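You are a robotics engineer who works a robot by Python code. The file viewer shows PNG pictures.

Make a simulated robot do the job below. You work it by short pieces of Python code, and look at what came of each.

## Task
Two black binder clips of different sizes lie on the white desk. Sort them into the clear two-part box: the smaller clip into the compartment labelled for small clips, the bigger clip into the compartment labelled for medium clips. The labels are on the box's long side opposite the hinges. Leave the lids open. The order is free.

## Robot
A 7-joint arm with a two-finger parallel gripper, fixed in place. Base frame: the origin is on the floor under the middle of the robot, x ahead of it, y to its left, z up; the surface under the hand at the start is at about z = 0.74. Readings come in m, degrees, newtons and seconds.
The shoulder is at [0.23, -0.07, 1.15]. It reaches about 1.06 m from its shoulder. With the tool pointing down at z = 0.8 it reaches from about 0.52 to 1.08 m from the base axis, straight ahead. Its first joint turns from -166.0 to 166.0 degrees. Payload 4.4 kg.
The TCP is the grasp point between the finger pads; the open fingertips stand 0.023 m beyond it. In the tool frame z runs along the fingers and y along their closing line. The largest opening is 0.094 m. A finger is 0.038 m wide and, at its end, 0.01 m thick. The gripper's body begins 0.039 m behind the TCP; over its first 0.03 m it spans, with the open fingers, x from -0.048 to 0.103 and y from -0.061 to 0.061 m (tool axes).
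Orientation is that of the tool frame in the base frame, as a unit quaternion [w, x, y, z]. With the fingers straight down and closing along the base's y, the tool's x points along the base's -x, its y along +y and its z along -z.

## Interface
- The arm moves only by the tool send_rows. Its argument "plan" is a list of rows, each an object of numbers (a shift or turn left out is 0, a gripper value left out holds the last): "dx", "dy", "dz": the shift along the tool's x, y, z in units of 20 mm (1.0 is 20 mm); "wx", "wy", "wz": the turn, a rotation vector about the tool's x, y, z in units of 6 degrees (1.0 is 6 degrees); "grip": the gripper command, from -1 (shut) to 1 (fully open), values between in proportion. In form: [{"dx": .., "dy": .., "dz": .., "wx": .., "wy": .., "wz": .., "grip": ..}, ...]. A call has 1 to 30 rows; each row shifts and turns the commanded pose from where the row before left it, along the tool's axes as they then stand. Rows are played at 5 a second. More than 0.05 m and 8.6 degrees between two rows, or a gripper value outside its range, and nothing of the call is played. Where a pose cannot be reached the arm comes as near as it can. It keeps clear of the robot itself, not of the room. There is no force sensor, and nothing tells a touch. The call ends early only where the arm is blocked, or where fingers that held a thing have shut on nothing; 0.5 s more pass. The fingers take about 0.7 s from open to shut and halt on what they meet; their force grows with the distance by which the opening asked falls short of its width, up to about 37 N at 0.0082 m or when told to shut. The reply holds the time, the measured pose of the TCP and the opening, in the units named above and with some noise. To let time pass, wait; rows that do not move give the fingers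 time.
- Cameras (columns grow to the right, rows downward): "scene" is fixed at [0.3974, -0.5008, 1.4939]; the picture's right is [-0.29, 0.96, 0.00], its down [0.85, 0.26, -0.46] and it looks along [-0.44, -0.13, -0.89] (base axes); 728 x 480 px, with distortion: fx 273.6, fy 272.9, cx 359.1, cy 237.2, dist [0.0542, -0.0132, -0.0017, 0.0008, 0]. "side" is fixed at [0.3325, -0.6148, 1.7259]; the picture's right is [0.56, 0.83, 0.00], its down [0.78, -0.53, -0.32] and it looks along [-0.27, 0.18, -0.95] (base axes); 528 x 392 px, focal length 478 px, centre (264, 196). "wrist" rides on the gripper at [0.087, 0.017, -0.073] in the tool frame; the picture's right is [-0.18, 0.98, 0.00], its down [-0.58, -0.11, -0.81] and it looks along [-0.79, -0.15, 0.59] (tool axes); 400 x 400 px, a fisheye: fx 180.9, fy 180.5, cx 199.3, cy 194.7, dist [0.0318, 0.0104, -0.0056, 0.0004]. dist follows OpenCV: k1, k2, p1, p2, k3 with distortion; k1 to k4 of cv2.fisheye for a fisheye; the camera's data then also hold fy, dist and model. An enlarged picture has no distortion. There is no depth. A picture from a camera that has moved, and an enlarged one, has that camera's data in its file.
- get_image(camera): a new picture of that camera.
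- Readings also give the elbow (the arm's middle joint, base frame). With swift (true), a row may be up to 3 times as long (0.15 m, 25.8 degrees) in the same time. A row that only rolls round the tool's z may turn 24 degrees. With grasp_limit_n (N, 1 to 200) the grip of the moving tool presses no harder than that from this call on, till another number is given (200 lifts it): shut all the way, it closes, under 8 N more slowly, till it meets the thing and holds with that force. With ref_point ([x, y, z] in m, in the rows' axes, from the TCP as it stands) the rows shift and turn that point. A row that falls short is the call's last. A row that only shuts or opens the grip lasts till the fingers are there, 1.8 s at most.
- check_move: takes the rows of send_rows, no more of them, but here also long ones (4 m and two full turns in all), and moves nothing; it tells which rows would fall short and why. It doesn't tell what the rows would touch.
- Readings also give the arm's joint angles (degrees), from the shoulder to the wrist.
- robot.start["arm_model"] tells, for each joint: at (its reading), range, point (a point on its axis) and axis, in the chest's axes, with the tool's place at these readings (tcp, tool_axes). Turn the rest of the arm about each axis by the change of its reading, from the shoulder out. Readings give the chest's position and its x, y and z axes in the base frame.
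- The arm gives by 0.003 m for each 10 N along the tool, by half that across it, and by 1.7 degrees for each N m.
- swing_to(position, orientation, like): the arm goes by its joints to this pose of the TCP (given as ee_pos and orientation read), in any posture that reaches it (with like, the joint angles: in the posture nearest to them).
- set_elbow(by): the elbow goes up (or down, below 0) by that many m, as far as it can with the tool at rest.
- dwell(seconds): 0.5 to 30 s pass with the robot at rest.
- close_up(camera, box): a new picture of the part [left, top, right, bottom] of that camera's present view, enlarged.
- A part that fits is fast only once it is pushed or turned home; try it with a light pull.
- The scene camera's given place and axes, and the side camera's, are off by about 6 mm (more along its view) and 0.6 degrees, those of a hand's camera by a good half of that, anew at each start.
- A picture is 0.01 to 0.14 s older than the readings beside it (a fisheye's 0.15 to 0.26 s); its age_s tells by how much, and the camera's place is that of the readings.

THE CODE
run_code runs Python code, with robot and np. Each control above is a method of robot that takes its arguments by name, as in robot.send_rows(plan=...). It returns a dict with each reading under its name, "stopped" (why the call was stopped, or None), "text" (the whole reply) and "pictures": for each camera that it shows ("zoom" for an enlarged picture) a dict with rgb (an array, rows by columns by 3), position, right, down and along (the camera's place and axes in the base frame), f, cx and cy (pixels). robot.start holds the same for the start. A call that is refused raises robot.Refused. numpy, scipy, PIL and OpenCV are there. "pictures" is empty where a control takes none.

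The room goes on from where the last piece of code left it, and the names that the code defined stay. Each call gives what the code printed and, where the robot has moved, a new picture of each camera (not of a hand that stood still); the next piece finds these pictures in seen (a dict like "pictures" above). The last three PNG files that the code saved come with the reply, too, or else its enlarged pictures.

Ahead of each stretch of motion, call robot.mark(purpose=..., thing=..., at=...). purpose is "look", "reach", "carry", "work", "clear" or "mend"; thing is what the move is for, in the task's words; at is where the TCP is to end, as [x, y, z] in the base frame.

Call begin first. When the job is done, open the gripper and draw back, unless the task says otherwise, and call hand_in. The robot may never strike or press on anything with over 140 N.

Request:
begin()

```text
The code runs in /workdir/runs/start0.
clock: 0.0
ee_pos: [0.03, -0.6148, 1.0153]
orientation: [0.0, 0.0, 1.0, 0.001]
gripper_width: 0.0939
joint angles: [111.7, 35.5, 2.1, 109.0, -2.1, 35.5, -108.4]
elbow: [0.1189, -0.3565, 1.5066]
chest position: [0.2312, -0.0018, 1.1494]
chest axes: [[1.0, -0.0004, -0.0005], [0.0004, 1.0, 0.0012], [0.0005, -0.0012, 1.0]]
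at 0 s; pictures: scene, wrist, side
```

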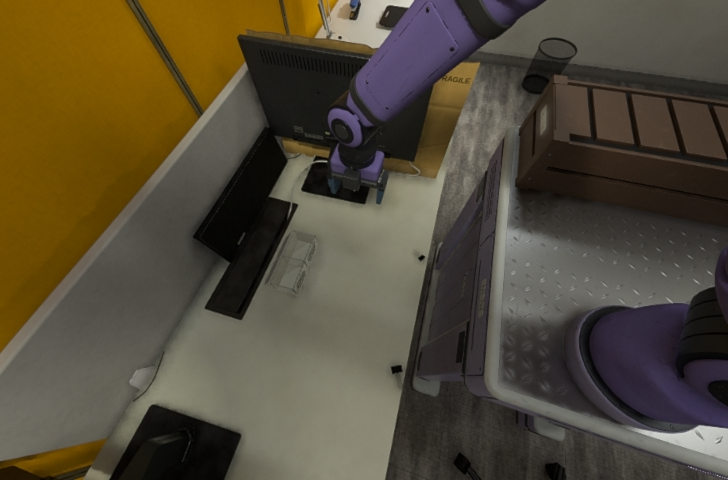

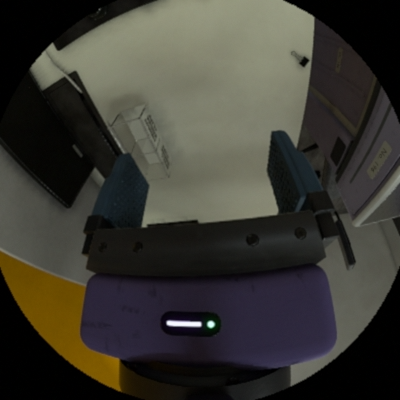

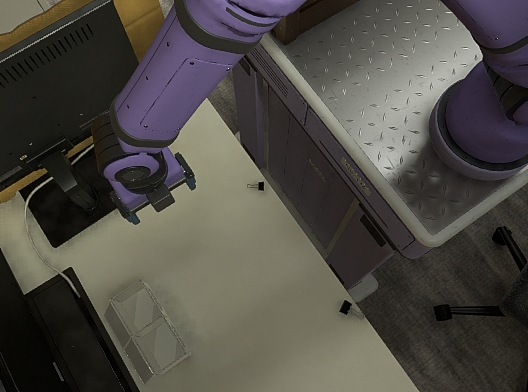

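```python
from PIL import Image
import cv2
print(robot.start.keys())
print(robot.start['arm_model'])
for k,v in robot.start['pictures'].items():
    print(k,{a:b for a,b in v.items() if a!='rgb'})
Z={}
def zoom(name,cam,box):
    r=robot.close_up(camera=cam,box=box)
    p=r['pictures']['zoom']; Z[name]=p
    Image.fromarray(p['rgb']).save(name+'.png')
    print(name,p['rgb'].shape,{a:b for a,b in p.items() if a!='rgb'})
    return p
zoom('s_box','side',[90,270,210,390])
zoom('s_c1','side',[236,166,276,206])
zoom('s_c2','side',[328,288,368,328])
```

```text
dict_keys(['stopped', 'text', 'clock', 'ee_pos', 'orientation', 'gripper_width', 'joint angles', 'elbow', 'chest position', 'chest axes', 'pictures', 'arm_model'])
{'at': [111.74, 35.52, 2.05, 109.03, -2.07, 35.49, -108.36], 'range': [[-164.0, 164.0], [-84.0, 118.0], [-147.0, 147.0], [2.0, 147.0], [-164.0, 164.0], [-115.0, 115.0], [-172.0, 172.0]], 'point': [[-0.0005, -0.0688, -0.1595], [-0.0006, -0.0686, 0.0005], [-0.0308, -0.144, 0.1145], [-0.1124, -0.3521, 0.3561], [-0.1488, -0.4569, 0.2727], [-0.2002, -0.6121, 0.0439], [-0.2001, -0.6122, -0.0261]], 'axis': [[0.0005, -0.0012, -1.0], [0.9289, -0.3704, 0.001], [-0.2156, -0.5387, 0.8144], [0.9391, -0.343, 0.0217], [-0.1827, -0.5519, -0.8137], [0.949, -0.3154, 0.0008], [0.0004, -0.0012, -1.0]], 'slides': [False, False, False, False, False, False, False], 'tcp': [-0.2001, -0.6124, -0.1331], 'tool_axes': [[-1.0, 0.0005, -0.0004], [0.0005, 1.0, -0.0012], [0.0004, -0.0012, -1.0]]}
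scene {'position': array([ 0.3974, -0.5008,  1.4939]), 'right': array([-0.2927,  0.9562,  0.    ]), 'down': array([ 0.8486,  0.2597, -0.4609]), 'along': array([-0.4407, -0.1349, -0.8874]), 'f': 273.6, 'cx': 359.1, 'cy': 237.2, 'fy': 272.9, 'dist': array([ 0.0542, -0.0132, -0.0017,  0.0008,  0.    ]), 'model': 'radial', 'age_s': 0.114}
wrist {'position': array([-0.0565, -0.5964,  1.0869]), 'right': array([0.1872, 0.9823, 0.0017]), 'down': array([ 0.5809, -0.112 ,  0.8062]), 'along': array([ 0.7922, -0.1499, -0.5916]), 'f': 180.9, 'cx': 199.3, 'cy': 194.7, 'fy': 180.5, 'dist': array([ 0.0318,  0.0104, -0.0056,  0.0004]), 'model': 'fisheye', 'age_s': 0.221}
side {'position': array([ 0.3325, -0.6148,  1.7259]), 'right': array([0.563 , 0.8265, 0.    ]), 'down': array([ 0.7825, -0.533 , -0.3219]), 'along': array([-0.266 ,  0.1812, -0.9468]), 'f': 477.6, 'cx': 264.0, 'cy': 196.0, 'age_s': 0.125}
s_box (392, 528, 3) {'position': array([ 0.3325, -0.6148,  1.7259]), 'right': array([0.563 , 0.8265, 0.    ]), 'down': array([ 0.7825, -0.533 , -0.3219]), 'along': array([-0.266 ,  0.1812, -0.9468]), 'f': 1560.2, 'cx': 636.4, 'cy': -241.7, 'age_s': 0.125}
s_c1 (392, 528, 3) {'position': array([ 0.3325, -0.6148,  1.7259]), 'right': array([0.563 , 0.8265, 0.    ]), 'down': array([ 0.7825, -0.533 , -0.3219]), 'along': array([-0.266 ,  0.1812, -0.9468]), 'f': 4680.5, 'cx': 342.4, 'cy': 294.0, 'age_s': 0.125}
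s_c2 (392, 528, 3) {'position': array([ 0.3325, -0.6148,  1.7259]), 'right': array([0.563 , 0.8265, 0.    ]), 'down': array([ 0.7825, -0.533 , -0.3219]), 'along': array([-0.266 ,  0.1812, -0.9468]), 'f': 4680.5, 'cx': -559.2, 'cy': -901.6, 'age_s': 0.125}
at 0 s; pictures: s_box.png, s_c1.png, s_c2.png
```

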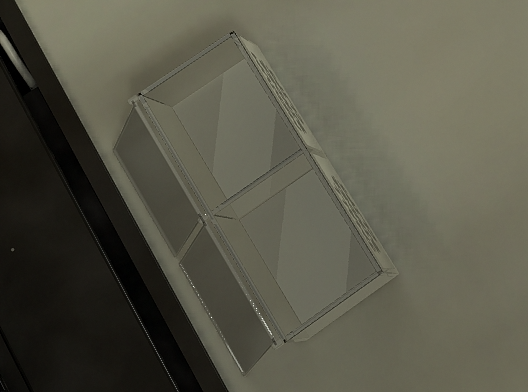

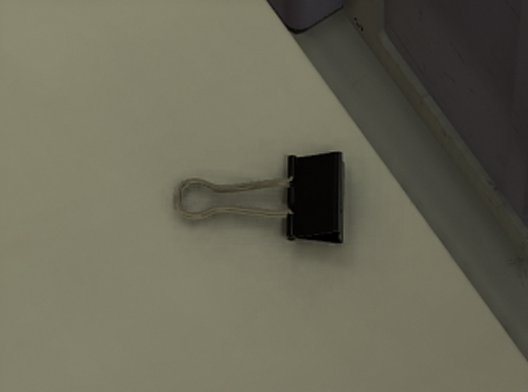

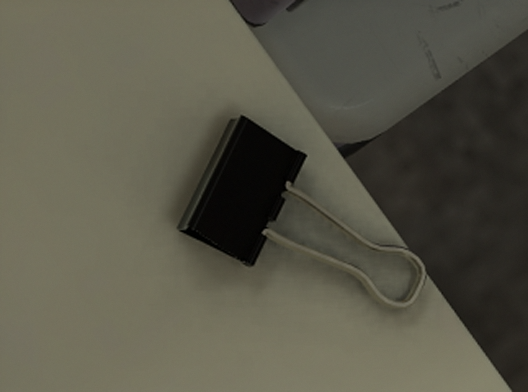

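```python
zoom('c_box','scene',[255,222,335,302])
zoom('w_box','wrist',[105,100,185,180])
zoom('w_lab','wrist',[135,108,180,178])
```

```text
c_box (479, 728, 3) {'position': array([ 0.3974, -0.5008,  1.4939]), 'right': array([-0.2927,  0.9562,  0.    ]), 'down': array([ 0.8486,  0.2597, -0.4609]), 'along': array([-0.4407, -0.1349, -0.8874]), 'f': 1637.7, 'cx': 745.5, 'cy': 90.8, 'age_s': 0.114}
w_box (400, 400, 3) {'position': array([-0.0565, -0.5964,  1.0869]), 'right': array([0.1872, 0.9823, 0.0017]), 'down': array([ 0.5809, -0.112 ,  0.8062]), 'along': array([ 0.7922, -0.1499, -0.5916]), 'f': 730.6, 'cx': 457.1, 'cy': 459.6, 'age_s': 0.221}
w_lab (400, 400, 3) {'position': array([-0.0565, -0.5964,  1.0869]), 'right': array([0.1872, 0.9823, 0.0017]), 'down': array([ 0.5809, -0.112 ,  0.8062]), 'along': array([ 0.7922, -0.1499, -0.5916]), 'f': 897.6, 'cx': 426.9, 'cy': 483.4, 'age_s': 0.221}
at 0 s; pictures: c_box.png, w_box.png, w_lab.png
```

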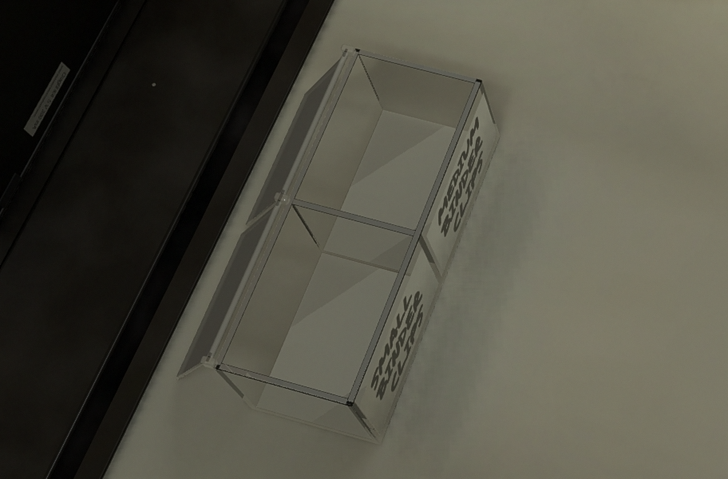

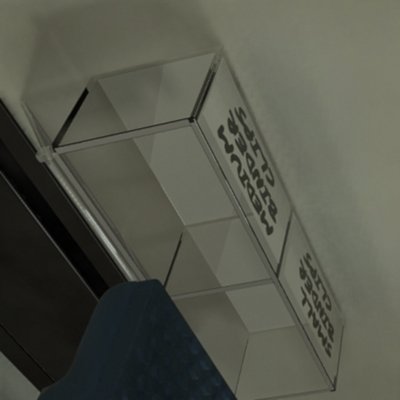

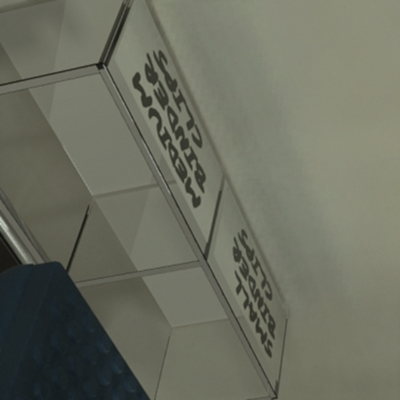

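```python
zoom('c_c1','scene',[405,241,435,271])
zoom('c_c2','scene',[380,356,416,392])
zoom('w_c2','wrist',[280,40,320,80])
```

```text
c_c1 (479, 728, 3) {'position': array([ 0.3974, -0.5008,  1.4939]), 'right': array([-0.2927,  0.9562,  0.    ]), 'down': array([ 0.8486,  0.2597, -0.4609]), 'along': array([-0.4407, -0.1349, -0.8874]), 'f': 4368.6, 'cx': -605.3, 'cy': -60.8, 'age_s': 0.114}
c_c2 (479, 728, 3) {'position': array([ 0.3974, -0.5008,  1.4939]), 'right': array([-0.2927,  0.9562,  0.    ]), 'down': array([ 0.8486,  0.2597, -0.4609]), 'along': array([-0.4407, -0.1349, -0.8874]), 'f': 3729.1, 'cx': -159.8, 'cy': -1608.5, 'age_s': 0.114}
w_c2 (400, 400, 3) {'position': array([-0.0565, -0.5964,  1.0869]), 'right': array([0.1872, 0.9823, 0.0017]), 'down': array([ 0.5809, -0.112 ,  0.8062]), 'along': array([ 0.7922, -0.1499, -0.5916]), 'f': 692.4, 'cx': -355.2, 'cy': 939.0, 'age_s': 0.221}
at 0 s; pictures: c_c1.png, c_c2.png, w_c2.png
```

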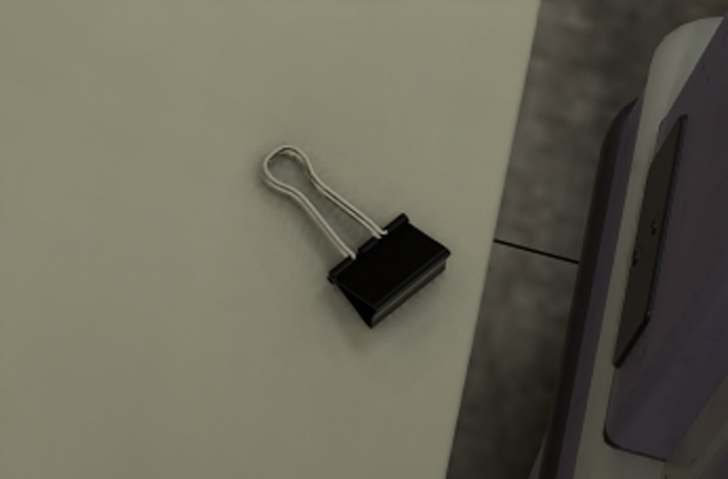

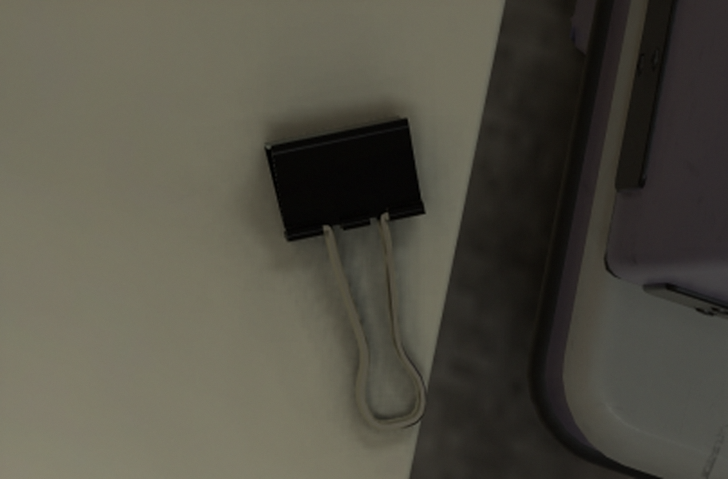

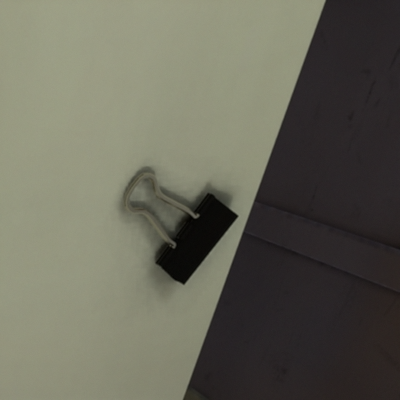

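```python
np.set_printoptions(precision=4,suppress=True)
def ray(p,u,v):
    d=p['along']+p['right']*(u-p['cx'])/p['f']+p['down']*(v-p['cy'])/p.get('fy',p['f'])
    return p['position'],d/np.linalg.norm(d)
def onz(p,u,v,z):
    o,d=ray(p,u,v); return o+d*(z-o[2])/d[2]
def tri(*obs):
    A=np.zeros((3,3));b=np.zeros(3);rs=[]
    for n,u,v in obs:
        o,d=ray(Z[n],u,v);M=np.eye(3)-np.outer(d,d);A+=M;b+=M@o;rs.append((o,M))
    x=np.linalg.solve(A,b)
    return x,[round(float(np.linalg.norm(M@(x-o))),4) for o,M in rs]
def proj(p,X):
    d=np.array(X)-p['position'];z=d@p['along']
    return np.array([p['cx']+p['f']*(d@p['right'])/z,p['cy']+p['f']*(d@p['down'])/z])
print('box rim medium label',tri(('s_box',233,34),('c_box',479,82),('w_box',193,121)))
print('box rim medium hinge',tri(('s_box',140,95),('c_box',357,50),('w_box',55,150)))
print('box rim mid label',tri(('s_box',305,150),('c_box',417,234),('w_box',276,279)))
print('box rim mid hinge',tri(('s_box',213,213),('c_box',292,202)))
print('box rim small label',tri(('s_box',382,272),('c_box',350,404),('w_box',333,388)))
print('box rim small hinge',tri(('s_box',285,341),('c_box',218,367)))
print('box bottom small label',tri(('s_box',398,274),('c_box',378,443),('w_box',345,318)))
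print('box bottom medium label',tri(('c_box',501,130),('w_box',219,53)))
print('c1 handle tip',tri(('s_c1',178,199),('c_c1',275,150),('w_c2',132,180)))
print('c1 wire a',tri(('s_c1',291,181),('c_c1',384,234),('w_c2',197,215)))
print('c1 wire b',tri(('s_c1',291,212),('c_c1',354,257),('w_c2',174,245)))
print('c1 top corner a',tri(('s_c1',341,153),('c_c1',450,252),('w_c2',238,215)))
print('c1 top corner b',tri(('s_c1',340,233),('c_c1',376,310),('w_c2',184,284)))
print('c2 wire a',tri(('s_c2',288,186),('c_c2',385,215)))
print('c2 wire b',tri(('s_c2',266,232),('c_c2',326,228)))
print('c2 top a',tri(('s_c2',243,116),('c_c2',407,119)))
print('c2 top b',tri(('s_c2',188,229),('c_c2',271,148)))
for z in (0.74,0.745):
  print(z)
  for n,pts in (('s_c1',[(290,155),(290,240),(178,199)]),('c_c1',[(405,214),(329,277),(275,150)]),('w_c2',[(209,194),(156,262),(132,180)]),('s_c2',[(305,154),(250,266),(415,296)]),('c_c2',[(424,210),(287,238),(394,426)])):
    P=[onz(Z[n],*q,z) for q in pts]
    print(n,P,np.linalg.norm(P[0]-P[1]),np.degrees(np.arctan2(*(P[0]-P[1])[1::-1])))
```

```text
box rim medium label (array([ 0.0809, -0.7325,  0.7944]), [0.002, 0.0021, 0.001])
box rim medium hinge (array([ 0.0816, -0.7956,  0.7951]), [0.0022, 0.0025, 0.0014])
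box rim mid label (array([ 0.1638, -0.7302,  0.7965]), [0.0024, 0.0022, 0.0006])
box rim mid hinge (array([ 0.1612, -0.7961,  0.781 ]), [0.0022, 0.0022])
box rim small label (array([ 0.2467, -0.7279,  0.797 ]), [0.0026, 0.0026, 0.0007])
box rim small hinge (array([ 0.2443, -0.7975,  0.7744]), [0.0017, 0.0017])
box bottom small label (array([ 0.2474, -0.7273,  0.7367]), [0.003, 0.0024, 0.0007])
box bottom medium label (array([ 0.0801, -0.731 ,  0.7382]), [0.0018, 0.0018])
c1 handle tip (array([ 0.0135, -0.441 ,  0.7344]), [0.0021, 0.0014, 0.0034])
c1 wire a (array([ 0.026 , -0.4181,  0.7389]), [0.0023, 0.0019, 0.0039])
c1 wire b (array([ 0.0325, -0.4226,  0.7391]), [0.0019, 0.0019, 0.0035])
c1 top corner a (array([ 0.0279, -0.406 ,  0.7426]), [0.0021, 0.0019, 0.0038])
c1 top corner b (array([ 0.0436, -0.4169,  0.7428]), [0.0021, 0.0019, 0.0038])
c2 wire a (array([ 0.3496, -0.4084,  0.7095]), [0.0007, 0.0007])
c2 wire b (array([ 0.3548, -0.4183,  0.7093]), [0.0004, 0.0004])
c2 top a (array([ 0.3327, -0.4088,  0.7159]), [0.0006, 0.0006])
c2 top b (array([ 0.3448, -0.4318,  0.7114]), [0.0006, 0.0006])
0.74
s_c1 [array([ 0.0216, -0.4173,  0.74  ]), array([ 0.0384, -0.4286,  0.74  ]), array([ 0.0162, -0.4439,  0.74  ])] 0.020256646935957325 145.9455303480977
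c_c1 [array([ 0.0231, -0.4164,  0.74  ]), array([ 0.0399, -0.4276,  0.74  ]), array([ 0.0172, -0.4425,  0.74  ])] 0.020196848768272324 146.54065279004143
w_c2 [array([ 0.0196, -0.4129,  0.74  ]), array([ 0.0347, -0.4241,  0.74  ]), array([ 0.0111, -0.4401,  0.74  ])] 0.018790436334472974 143.53823372740956
s_c2 [array([ 0.3465, -0.4082,  0.74  ]), array([ 0.358 , -0.4313,  0.74  ]), array([ 0.3817, -0.4071,  0.74  ])] 0.025825249451059015 116.4880668803438
c_c2 [array([ 0.3481, -0.4049,  0.74  ]), array([ 0.3598, -0.4276,  0.74  ]), array([ 0.3834, -0.4023,  0.74  ])] 0.02556609378419629 117.29875221049869
0.745
s_c1 [array([ 0.0232, -0.4183,  0.745 ]), array([ 0.0399, -0.4296,  0.745 ]), array([ 0.0178, -0.4448,  0.745 ])] 0.020153915183568863 145.94553034809775
c_c1 [array([ 0.0256, -0.417 ,  0.745 ]), array([ 0.0423, -0.428 ,  0.745 ]), array([ 0.0197, -0.4429,  0.745 ])] 0.02006289964525691 146.54065279004152
w_c2 [array([ 0.0185, -0.4156,  0.745 ]), array([ 0.0334, -0.4266,  0.745 ]), array([ 0.0101, -0.4424,  0.745 ])] 0.018519602717660167 143.53823372740956
s_c2 [array([ 0.3464, -0.4093,  0.745 ]), array([ 0.3578, -0.4323,  0.745 ]), array([ 0.3815, -0.4081,  0.745 ])] 0.02569427648498197 116.48806688034392
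c_c2 [array([ 0.3484, -0.4056,  0.745 ]), array([ 0.3601, -0.4281,  0.745 ]), array([ 0.3835, -0.403 ,  0.745 ])] 0.025396534865346307 117.29875221049873
at 0 s; pictures: none, as the robot has not moved
```

```python
zoom('c_hand','scene',[318,140,398,215])
zoom('s_hand','side',[95,135,205,235])
zoom('w_fing','wrist',[70,110,340,280])
print('lid corner small',tri(('s_box',243,375),('c_box',178,377)))
print('lid corner med',tri(('s_box',113,150),('w_box',22,100)))
```

```text
c_hand (479, 728, 3) {'position': array([ 0.3974, -0.5008,  1.4939]), 'right': array([-0.2927,  0.9562,  0.    ]), 'down': array([ 0.8486,  0.2597, -0.4609]), 'along': array([-0.4407, -0.1349, -0.8874]), 'f': 1761.4, 'cx': 371.3, 'cy': 622.1, 'age_s': 0.114}
s_hand (392, 528, 3) {'position': array([ 0.3325, -0.6148,  1.7259]), 'right': array([0.563 , 0.8265, 0.    ]), 'down': array([ 0.7825, -0.533 , -0.3219]), 'along': array([-0.266 ,  0.1812, -0.9468]), 'f': 1872.2, 'cx': 710.9, 'cy': 239.1, 'age_s': 0.125}
w_fing (400, 400, 3) {'position': array([-0.0565, -0.5964,  1.0869]), 'right': array([0.1872, 0.9823, 0.0017]), 'down': array([ 0.5809, -0.112 ,  0.8062]), 'along': array([ 0.7922, -0.1499, -0.5916]), 'f': 203.5, 'cx': 187.5, 'cy': 199.2, 'age_s': 0.221}
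lid corner small (array([ 0.241 , -0.8407,  0.7102]), [0.002, 0.002])
lid corner med (array([ 0.0834, -0.8365,  0.7367]), [0.0005, 0.0005])
at 0 s; pictures: c_hand.png, s_hand.png, w_fing.png
```

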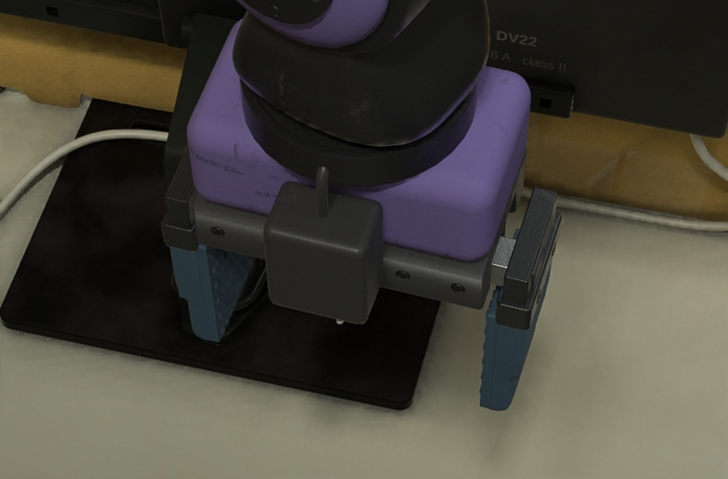

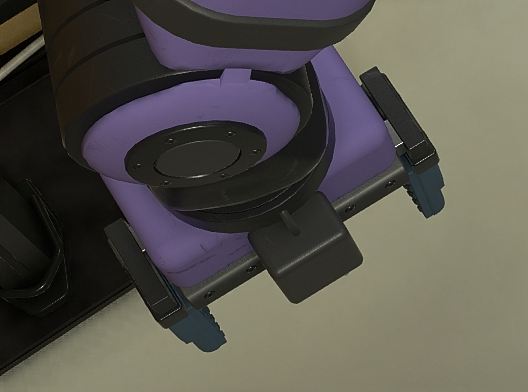

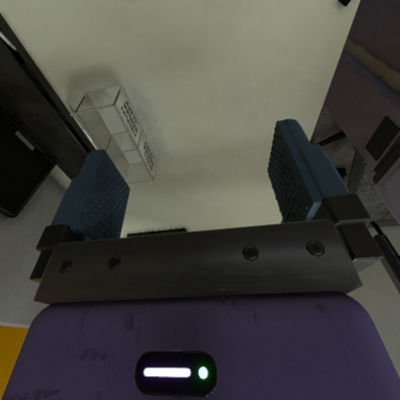

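```python
from scipy.spatial.transform import Rotation as Rot, Slerp
S0=robot.start['pictures']
def ray(p,u,v):
    m=p.get('model')
    if m in('radial','fisheye'):
        K=np.array([[p['f'],0,p['cx']],[0,p['fy'],p['cy']],[0,0,1]]);pt=np.array([[[u,v]]],float)
        x,y=(cv2.undistortPoints(pt,K,p['dist']) if m=='radial' else cv2.fisheye.undistortPoints(pt,K,p['dist']))[0,0]
    else: x,y=(u-p['cx'])/p['f'],(v-p['cy'])/p['f']
    d=p['along']+p['right']*x+p['down']*y
    return p['position'],d/np.linalg.norm(d)
Z['scene0']=S0['scene'];Z['side0']=S0['side'];Z['wrist0']=S0['wrist']
print('cab corner',tri(('scene0',490,397),('side0',430,246)))
for z in (0.8,0.85,0.9,0.95,1.0):
    print(z,'cab',onz(S0['scene'],505,140,z),onz(S0['scene'],484,380,z),onz(S0['side'],263,40,z),onz(S0['side'],415,240,z))
for z in (0.8,0.9,1.0,1.1):
    print(z,'mon2 top',onz(S0['scene'],195,237,z),onz(S0['scene'],268,127,z),'bot',onz(S0['scene'],232,262,z),onz(S0['scene'],288,160,z))
    print(z,'mon1 top',onz(S0['scene'],238,36,z),'bot',onz(S0['scene'],277,137,z),onz(S0['scene'],415,160,z))
print('kbd',onz(S0['scene'],297,204,.755),onz(S0['scene'],241,319,.755))

def Rq(q): return Rot.from_quat([q[1],q[2],q[3],q[0]])
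RD=Rot.from_matrix(np.diag([-1.,1,-1]))
def Ryaw(a): return Rot.from_euler('z',a,degrees=True)*RD
def g_of(w): return float(np.clip(2*w/0.094-1,-1,1))
cmd={'p':np.array(robot.start['ee_pos']),'R':Rq(robot.start['orientation']),'g':1.0}
def rows_for(poses):
    p,R=cmd['p'],cmd['R'];rows=[]
    for P,Q,g in poses:
        d=R.inv().apply(P-p)/0.02; w=np.degrees((R.inv()*Q).as_rotvec())/6
        r=dict(dx=d[0],dy=d[1],dz=d[2],wx=w[0],wy=w[1],wz=w[2])
        r={k:float(v) for k,v in r.items()}
        if g is not None: r['grip']=float(g)
        rows.append(r);p,R=P,Q
    return rows
def path(ctrl,R1,n,g1=None,rs=(0,1),gs=(0,1)):
    # Bezier from the commanded pose through control points, eased in arc length
    C=np.array([cmd['p']]+[np.array(c,float) for c in ctrl]);from math import comb
    t=np.linspace(0,1,400);m=len(C)-1
    B=sum(comb(m,i)*((1-t)**(m-i)*t**i)[:,None]*C[i] for i in range(m+1))
    L=np.r_[0,np.cumsum(np.linalg.norm(np.diff(B,axis=0),axis=1))];L/=L[-1]
    sl=Slerp([0,1],Rot.concatenate([cmd['R'],R1]));out=[]
    for k in range(1,n+1):
        s=0.5-0.5*np.cos(np.pi*k/n)
        P=np.array([np.interp(s,L,B[:,j]) for j in range(3)])
        a=np.clip((s-rs[0])/(rs[1]-rs[0]),0,1);b=np.clip((s-gs[0])/(gs[1]-gs[0]),0,1)
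        out.append((P,sl(a),None if g1 is None else cmd['g']+(g1-cmd['g'])*b))
    return out
LOG=[]
def play(poses,**kw):
    r=robot.send_rows(plan=rows_for(poses),**kw)
    cmd['p'],cmd['R']=poses[-1][0],poses[-1][1]
    for q in poses:
        if q[2] is not None: cmd['g']=q[2]
    LOG.append(r);print(r['text']);print('cmd',cmd['p'],'err',np.array(r['ee_pos'])-cmd['p'],np.degrees((Rq(r['orientation'])*cmd['R'].inv()).as_rotvec()))
    return r
ps=path([[0.027,-0.47,0.96],[0.026,-0.421,0.90],[0.026,-0.421,0.825]],Ryaw(55),12,g_of(0.05))
ps2=ps+[(np.array([0.026,-0.421,z]),Ryaw(55),None) for z in (0.8,0.78,0.762)]
print(robot.check_move(plan=rows_for(ps2))['text'])
```

```text
cab corner (array([ 0.3432, -0.228 ,  0.8089]), [0.0008, 0.0008])
0.8 cab [-0.451  -0.2396  0.8   ] [ 0.3135 -0.2381  0.8   ] [-0.2426 -0.2258  0.8   ] [ 0.3174 -0.2418  0.8   ]
0.85 cab [-0.3899 -0.2584  0.85  ] [ 0.3195 -0.2571  0.85  ] [-0.2115 -0.2469  0.85  ] [ 0.3182 -0.2619  0.85  ]
0.9 cab [-0.3287 -0.2772  0.9   ] [ 0.3256 -0.276   0.9   ] [-0.1805 -0.2679  0.9   ] [ 0.319  -0.2821  0.9   ]
0.95 cab [-0.2676 -0.296   0.95  ] [ 0.3316 -0.2949  0.95  ] [-0.1494 -0.2889  0.95  ] [ 0.3199 -0.3022  0.95  ]
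1.0 cab [-0.2065 -0.3149  1.    ] [ 0.3377 -0.3138  1.    ] [-0.1184 -0.3099  1.    ] [ 0.3207 -0.3223  1.    ]
0.8 mon2 top [ 0.1878 -1.0478  0.8   ] [-0.2747 -1.0451  0.8   ] bot [ 0.2261 -0.9126  0.8   ] [-0.1546 -0.9166  0.8   ]
0.8 mon1 top [-0.7445 -1.4073  0.8   ] bot [-0.2397 -0.9947  0.8   ] [-0.2782 -0.5136  0.8   ]
0.9 mon2 top [ 0.218 -0.969  0.9  ] [-0.1779 -0.9666  0.9   ] bot [ 0.2507 -0.8532  0.9   ] [-0.075  -0.8567  0.9   ]
0.9 mon1 top [-0.58   -1.2767  0.9   ] bot [-0.1479 -0.9235  0.9   ] [-0.1808 -0.5117  0.9   ]
1.0 mon2 top [ 0.2482 -0.8901  1.    ] [-0.081  -0.8882  1.    ] bot [ 0.2754 -0.7939  1.    ] [ 0.0045 -0.7967  1.    ]
1.0 mon1 top [-0.4154 -1.146   1.    ] bot [-0.0561 -0.8523  1.    ] [-0.0835 -0.5099  1.    ]
1.1 mon2 top [ 0.2784 -0.8113  1.1   ] [ 0.0159 -0.8098  1.1   ] bot [ 0.3001 -0.7346  1.1   ] [ 0.0841 -0.7368  1.1   ]
1.1 mon1 top [-0.2508 -1.0154  1.1   ] bot [ 0.0357 -0.7812  1.1   ] [ 0.0139 -0.5081  1.1   ]
kbd [-0.0267 -0.8408  0.755 ] [ 0.3512 -0.837   0.755 ]
every row is in reach
at 0 s; pictures: scene, wrist, side
```

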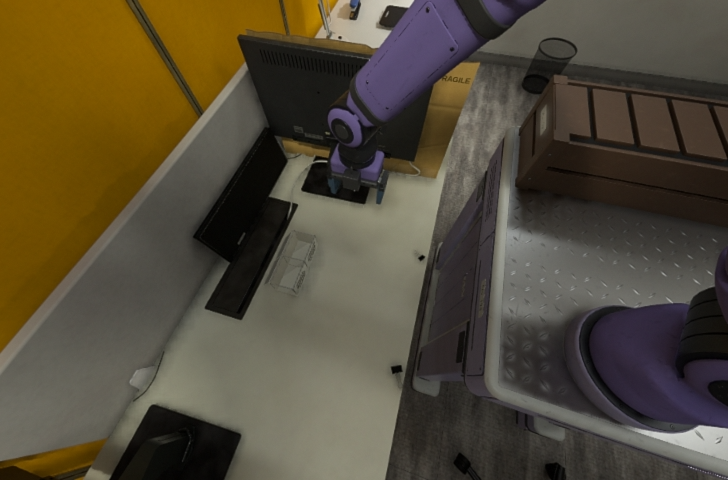

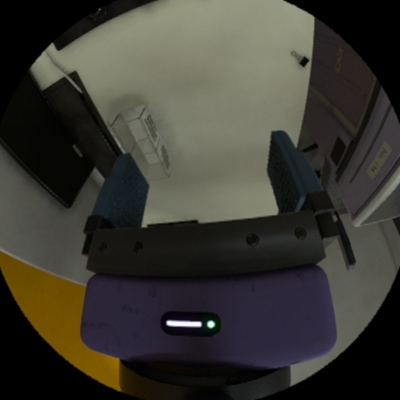

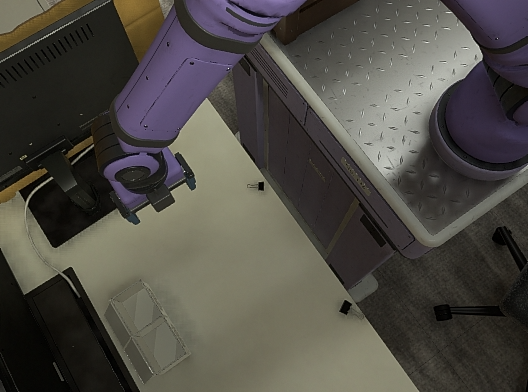

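```python
def show(name,pts=(),lines=(),scale=2,gain=1.8,out=None):
    p=Z[name];im=np.clip(255*(p['rgb']/255.)**(1/gain),0,255).astype(np.uint8)
    im=cv2.resize(im,None,fx=scale,fy=scale,interpolation=cv2.INTER_CUBIC)
    f=lambda X:tuple(int(round(a)) for a in (proj(p,X))*scale)
    for X in pts: cv2.circle(im,f(X),3,(255,0,0),1,cv2.LINE_AA)
    for L in lines:
        for a,b in zip(L[:-1],L[1:]): cv2.line(im,f(a),f(b),(255,40,40),1,cv2.LINE_AA)
    Image.fromarray(im).save((out or name)+'.png')
def fingers(P,R,w):
    return [[P+R.apply([x,s*w/2,z]) for x,z in((-.019,-.03),(-.019,.023),(.019,.023),(.019,-.03))] for s in(-1,1)]
zoom('w_fl','wrist',[75,140,175,240]);zoom('w_fr','wrist',[250,120,350,220])
F=fingers(cmd['p'],cmd['R'],0.094)
show('w_fl',lines=F);show('w_fr',lines=F);show('c_hand',lines=F)
```

```text
w_fl (400, 400, 3) {'position': array([-0.0565, -0.5964,  1.0869]), 'right': array([0.1872, 0.9823, 0.0017]), 'down': array([ 0.5809, -0.112 ,  0.8062]), 'along': array([ 0.7922, -0.1499, -0.5916]), 'f': 576.1, 'cx': 477.8, 'cy': 218.9, 'age_s': 0.221}
w_fr (400, 400, 3) {'position': array([-0.0565, -0.5964,  1.0869]), 'right': array([0.1872, 0.9823, 0.0017]), 'down': array([ 0.5809, -0.112 ,  0.8062]), 'along': array([ 0.7922, -0.1499, -0.5916]), 'f': 472.2, 'cx': -136.6, 'cy': 290.6, 'age_s': 0.221}
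at 0 s; pictures: w_fl.png, w_fr.png, c_hand.png
```

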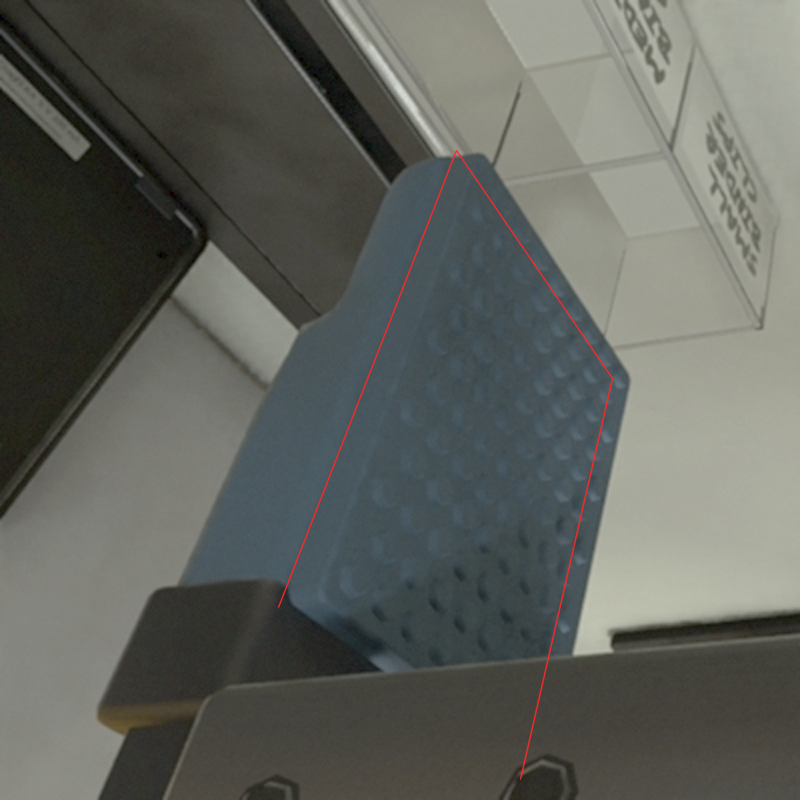

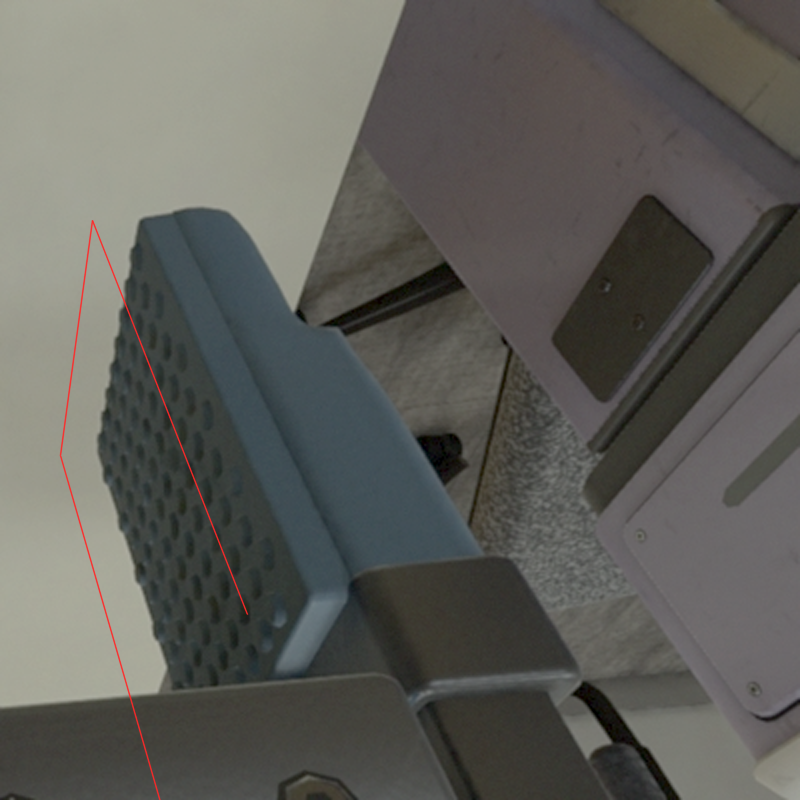

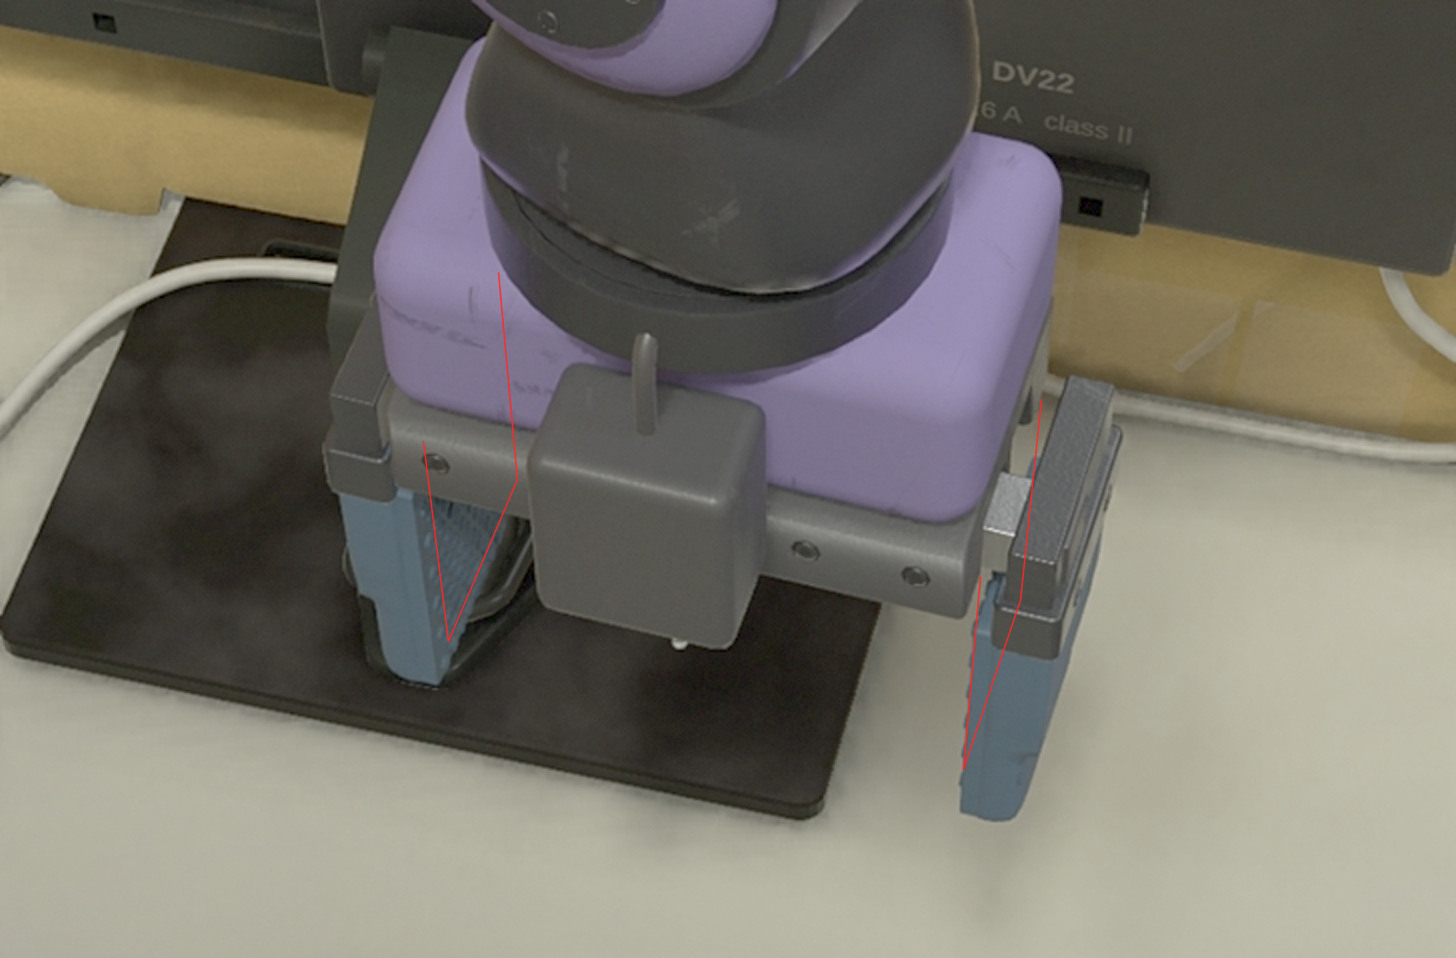

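```python
from scipy.optimize import least_squares
P0,R0=np.array(robot.start['ee_pos']),Rq(robot.start['orientation'])
OBS={ # point: observations
'rim_ml':[('s_box',233,34),('c_box',479,82),('w_box',193,121)],
'rim_mh':[('s_box',140,95),('c_box',357,50),('w_box',55,150)],
'rim_cl':[('s_box',305,150),('c_box',417,234),('w_box',276,279)],
'rim_sl':[('s_box',382,272),('c_box',350,404),('w_box',333,388)],
'bot_sl':[('s_box',398,274),('c_box',378,443),('w_box',345,318)],
'c1_tip':[('s_c1',178,199),('c_c1',275,150),('w_c2',132,180)],
'c1_wa':[('s_c1',291,181),('c_c1',384,234),('w_c2',197,215)],
'c1_wb':[('s_c1',291,212),('c_c1',354,257),('w_c2',174,245)],
'c1_ta':[('s_c1',341,153),('c_c1',450,252),('w_c2',238,215)],
'c1_tb':[('s_c1',340,233),('c_c1',376,310),('w_c2',184,284)]}
T=lambda x,y,z,P=P0,R=R0:P+R.apply([x,y,z])
KN=[(T(.019,-.0474,.023),'w_fl',487/2,154/2),(T(-.019,-.0474,.023),'w_fl',631/2,378/2),(T(.019,.0474,.023),'w_fr',139/2,217/2),(T(-.019,.0474,.023),'w_fr',100/2,448/2),
(T(-.019,-.0474,.023),'c_hand',441/2,683/2),(T(-.019,.0474,.023),'c_hand',961/2,813/2)]
def camid(n): return {'s':0,'c':1,'w':2}[n[0]]
def corr(n,c):
    p=dict(Z[n]);A=np.c_[p['right'],p['down'],p['along']];k=c[6*camid(n):6*camid(n)+6]
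    p['position']=p['position']+A@k[:3];A2=A@Rot.from_rotvec(k[3:]).as_matrix()
    p['right'],p['down'],p['along']=A2.T;return p
def BA(verbose=True):
    global CC,PT
    names=list(OBS);x0=np.r_[np.zeros(18),np.concatenate([tri(*OBS[k])[0] for k in names])]
    sg=np.r_[[.004,.004,.007,.007,.007,.007]*2,[.0025,.0025,.004,.004,.004,.004]]
    def e(cam,X,u,v):
        d=np.linalg.norm(X-cam['position']);s=np.hypot(1.2,0.0004*cam['f']/d)
        return (proj(cam,X)-[u,v])/s
    def res(x):
        cs={};r=[x[:18]/sg]
        g=lambda n:cs.setdefault(n,None) or cs.__setitem__(n,corr(n,x)) or cs[n]
        for i,k in enumerate(names):
            for n,u,v in OBS[k]: r.append(e(g(n),x[18+3*i:21+3*i],u,v))
        for X,n,u,v in KN: r.append(e(g(n),X,u,v))
        return np.concatenate(r)
    s=least_squares(res,x0,x_scale=0.003,loss='soft_l1',f_scale=2);CC=s.x[:18];PT={k:s.x[18+3*i:21+3*i] for i,k in enumerate(names)}
    sd=np.sqrt(np.diag(np.linalg.inv(s.jac.T@s.jac)))
    if verbose:
        print('cost',s.cost,len(s.fun),'max',np.abs(s.fun).max());print(CC.reshape(3,6))
        for i,k in enumerate(names):print(k,PT[k],sd[18+3*i:21+3*i])
BA()
C=lambda n:corr(n,CC)
for n,pts in (('s_c1',[(290,155),(290,240),(178,199),(344,200)]),('c_c1',[(405,214),(329,277),(275,150),(408,298)]),('s_c2',[(305,154),(250,266),(415,296),(207,174)]),('c_c2',[(424,210),(287,238),(394,428),(336,133)])):
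    P=[onz(C(n),*q,0.741) for q in pts]
    print(n,P,np.linalg.norm(P[0]-P[1]),np.degrees(np.arctan2(*(P[0]-P[1])[1::-1])),np.linalg.norm(P[2]-P[3]),np.degrees(np.arctan2(*(P[2]-P[3])[1::-1])))
```

```text
cost 9.469023318483453 90 max 1.642534218312603
[[-0.0006 -0.0004 -0.0017  0.0033 -0.003  -0.0036]
 [ 0.0014 -0.0046  0.0013  0.0047 -0.0019  0.0049]
 [-0.0041 -0.0002  0.0018  0.0002  0.0001  0.0022]]
rim_ml [ 0.0772 -0.7328  0.8025] [0.0009 0.0011 0.0018]
rim_mh [ 0.078  -0.7953  0.8025] [0.001  0.0014 0.002 ]
rim_cl [ 0.1591 -0.7311  0.8027] [0.0012 0.0011 0.0019]
rim_sl [ 0.2413 -0.7292  0.8018] [0.0015 0.0012 0.0021]
bot_sl [ 0.242  -0.7285  0.7428] [0.0016 0.0013 0.0025]
c1_tip [ 0.0111 -0.4454  0.7431] [0.001  0.0013 0.0025]
c1_wa [ 0.0234 -0.4226  0.7466] [0.0011 0.0013 0.0025]
c1_wb [ 0.0298 -0.4271  0.747 ] [0.001  0.0013 0.0024]
c1_ta [ 0.0252 -0.4105  0.75  ] [0.0011 0.0014 0.0025]
c1_tb [ 0.0407 -0.4213  0.7501] [0.0011 0.0013 0.0024]
s_c1 [array([ 0.0163, -0.4184,  0.741 ]), array([ 0.0332, -0.4297,  0.741 ]), array([ 0.011 , -0.4451,  0.741 ]), array([ 0.0321, -0.4144,  0.741 ])] 0.020321412294068215 146.1993858948461 0.03726515036963459 -124.41348566097149
c_c1 [array([ 0.0156, -0.419 ,  0.741 ]), array([ 0.0324, -0.4302,  0.741 ]), array([ 0.0095, -0.4451,  0.741 ]), array([ 0.0323, -0.4152,  0.741 ])] 0.020217299497288968 146.3415373927225 0.037564454520276805 -127.40974199063045
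s_c2 [array([ 0.3417, -0.4082,  0.741 ]), array([ 0.3534, -0.4313,  0.741 ]), array([ 0.377 , -0.4069,  0.741 ]), array([ 0.3336, -0.4274,  0.741 ])] 0.025854271811998862 116.72743216488409 0.04800697117612502 25.310913370279295
c_c2 [array([ 0.3411, -0.4087,  0.741 ]), array([ 0.3527, -0.4315,  0.741 ]), array([ 0.3766, -0.4062,  0.741 ]), array([ 0.3333, -0.427 ,  0.741 ])] 0.02554630795335942 117.10020462184667 0.04802712729438959 25.621401155412997
at 0 s; pictures: none, as the robot has not moved
```

```python
def ease(t,a=0.25):
    v=1/(1-a)
    return v*t*t/(2*a) if t<a else (1-v*(1-t)**2/(2*a) if t>1-a else v*(t-a/2))
def path(ctrl,R1,n,g1=None,rs=(0,1),gs=(0,1),a=0.3):
    from math import comb
    Cc=np.array([cmd['p']]+[np.array(c,float) for c in ctrl])
    t=np.linspace(0,1,400);m=len(Cc)-1
    B=sum(comb(m,i)*((1-t)**(m-i)*t**i)[:,None]*Cc[i] for i in range(m+1))
    L=np.r_[0,np.cumsum(np.linalg.norm(np.diff(B,axis=0),axis=1))];L/=L[-1]
    sl=Slerp([0,1],Rot.concatenate([cmd['R'],R1]));out=[]
    for k in range(1,n+1):
        s=ease(k/n,a)
        P=np.array([np.interp(s,L,B[:,j]) for j in range(3)])
        aa=np.clip((s-rs[0])/(rs[1]-rs[0]),0,1);b=np.clip((s-gs[0])/(gs[1]-gs[0]),0,1)
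        out.append((P,sl(aa),None if g1 is None else cmd['g']+(g1-cmd['g'])*b))
    return out
G1=np.array([0.024,-0.429])
ps=path([[0.026,-0.48,0.97],[*G1,0.91],[*G1,0.81]],Ryaw(-124.5),19,g_of(0.045),gs=(0.2,0.8),a=0.2)
ps2=ps+[(np.array([*G1,z]),Ryaw(-124.5),None) for z in (0.79,0.765)]
ck=robot.check_move(plan=rows_for(ps2))['text'];print(ck)
if 'every row' in ck:
    robot.mark(purpose='reach',thing='smaller binder clip',at=[*G1,0.767])
    r=play(ps)
```

```text
every row is in reach
clock: 4.7
ee_pos: [0.0235, -0.4275, 0.81]
orientation: [0.0, 0.885, 0.466, -0.001]
gripper_width: 0.045
joint angles: [124.6, 52.4, 5.0, 131.2, 46.5, -5.4, -43.5]
elbow: [0.0062, -0.3962, 1.4048]
joints allow a turn about the tool's z of: [260.0, -260.0]
chest position: [0.2311, -0.0015, 1.1494]
chest axes: [[1.0, 0.0, -0.0004], [0.0, 1.0, 0.001], [0.0004, -0.001, 1.0]]
cmd [ 0.024 -0.429  0.81 ] err [-0.0005  0.0015  0.    ] [-0.0533  0.1014  0.0384]
at 5 s; pictures: scene, wrist, side
```

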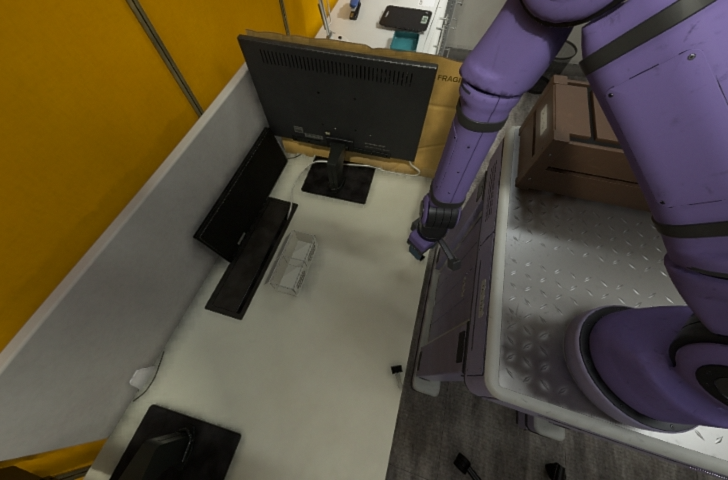

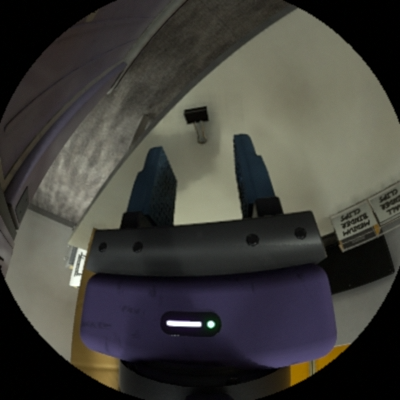

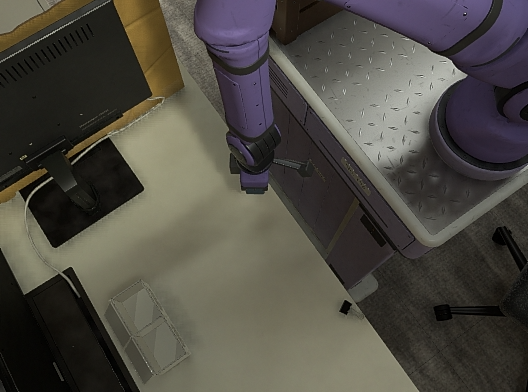

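```python
zoom('w1_c1','wrist',[168,95,228,155]);zoom('w1_f','wrist',[135,100,275,240]);zoom('w1_box','wrist',[325,178,400,253])
def show(name,pts=(),lines=(),scale=2,gain=1.8,out=None):
    p=C(name);im=np.clip(255*(p['rgb']/255.)**(1/gain),0,255).astype(np.uint8)
    im=cv2.resize(im,None,fx=scale,fy=scale,interpolation=cv2.INTER_CUBIC)
    f=lambda X:tuple(int(round(a)) for a in (proj(p,X))*scale)
    for X in pts: cv2.circle(im,f(X),3,(255,0,0),1,cv2.LINE_AA)
    for L in lines:
        for a,b in zip(L[:-1],L[1:]): cv2.line(im,f(a),f(b),(255,40,40),1,cv2.LINE_AA)
    Image.fromarray(im).save((out or name)+'.png')
def pose(n=6):
    rs=[robot.get_image(camera='wrist') for _ in range(n)]
    return np.mean([x['ee_pos'] for x in rs],0),Rot.concatenate([Rq(x['orientation']) for x in rs]).mean(),np.mean([x['gripper_width'] for x in rs])
try: P1,R1,w1=pose()
except Exception as ex: print(ex);P1,R1,w1=np.array(r['ee_pos']),Rq(r['orientation']),r['gripper_width']
print(P1,w1)
show('w1_c1',pts=[PT[k] for k in PT if k[:2]=='c1']);show('w1_f',lines=fingers(P1,R1,w1));show('w1_box',pts=[PT[k] for k in PT if k[:2]!='c1'])
```

```text
w1_c1 (400, 400, 3) {'position': array([ 0.0875, -0.3647,  0.8812]), 'right': array([ 0.7073, -0.7069,  0.0011]), 'down': array([-0.4178, -0.4167,  0.8073]), 'along': array([-0.5703, -0.5715, -0.5901]), 'f': 1022.1, 'cx': 208.1, 'cy': 627.9, 'age_s': 0.195}
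w1_f (400, 400, 3) {'position': array([ 0.0875, -0.3647,  0.8812]), 'right': array([ 0.7073, -0.7069,  0.0011]), 'down': array([-0.4178, -0.4167,  0.8073]), 'along': array([-0.5703, -0.5715, -0.5901]), 'f': 449.8, 'cx': 181.9, 'cy': 275.6, 'age_s': 0.195}
w1_box (400, 400, 3) {'position': array([ 0.0875, -0.3647,  0.8812]), 'right': array([ 0.7073, -0.7069,  0.0011]), 'down': array([-0.4178, -0.4167,  0.8073]), 'along': array([-0.5703, -0.5715, -0.5901]), 'f': 365.1, 'cx': -298.4, 'cy': 125.8, 'age_s': 0.195}
'ee_pos'
[ 0.0235 -0.4275  0.81  ] 0.045
at 5 s; pictures: w1_c1.png, w1_f.png, w1_box.png
```

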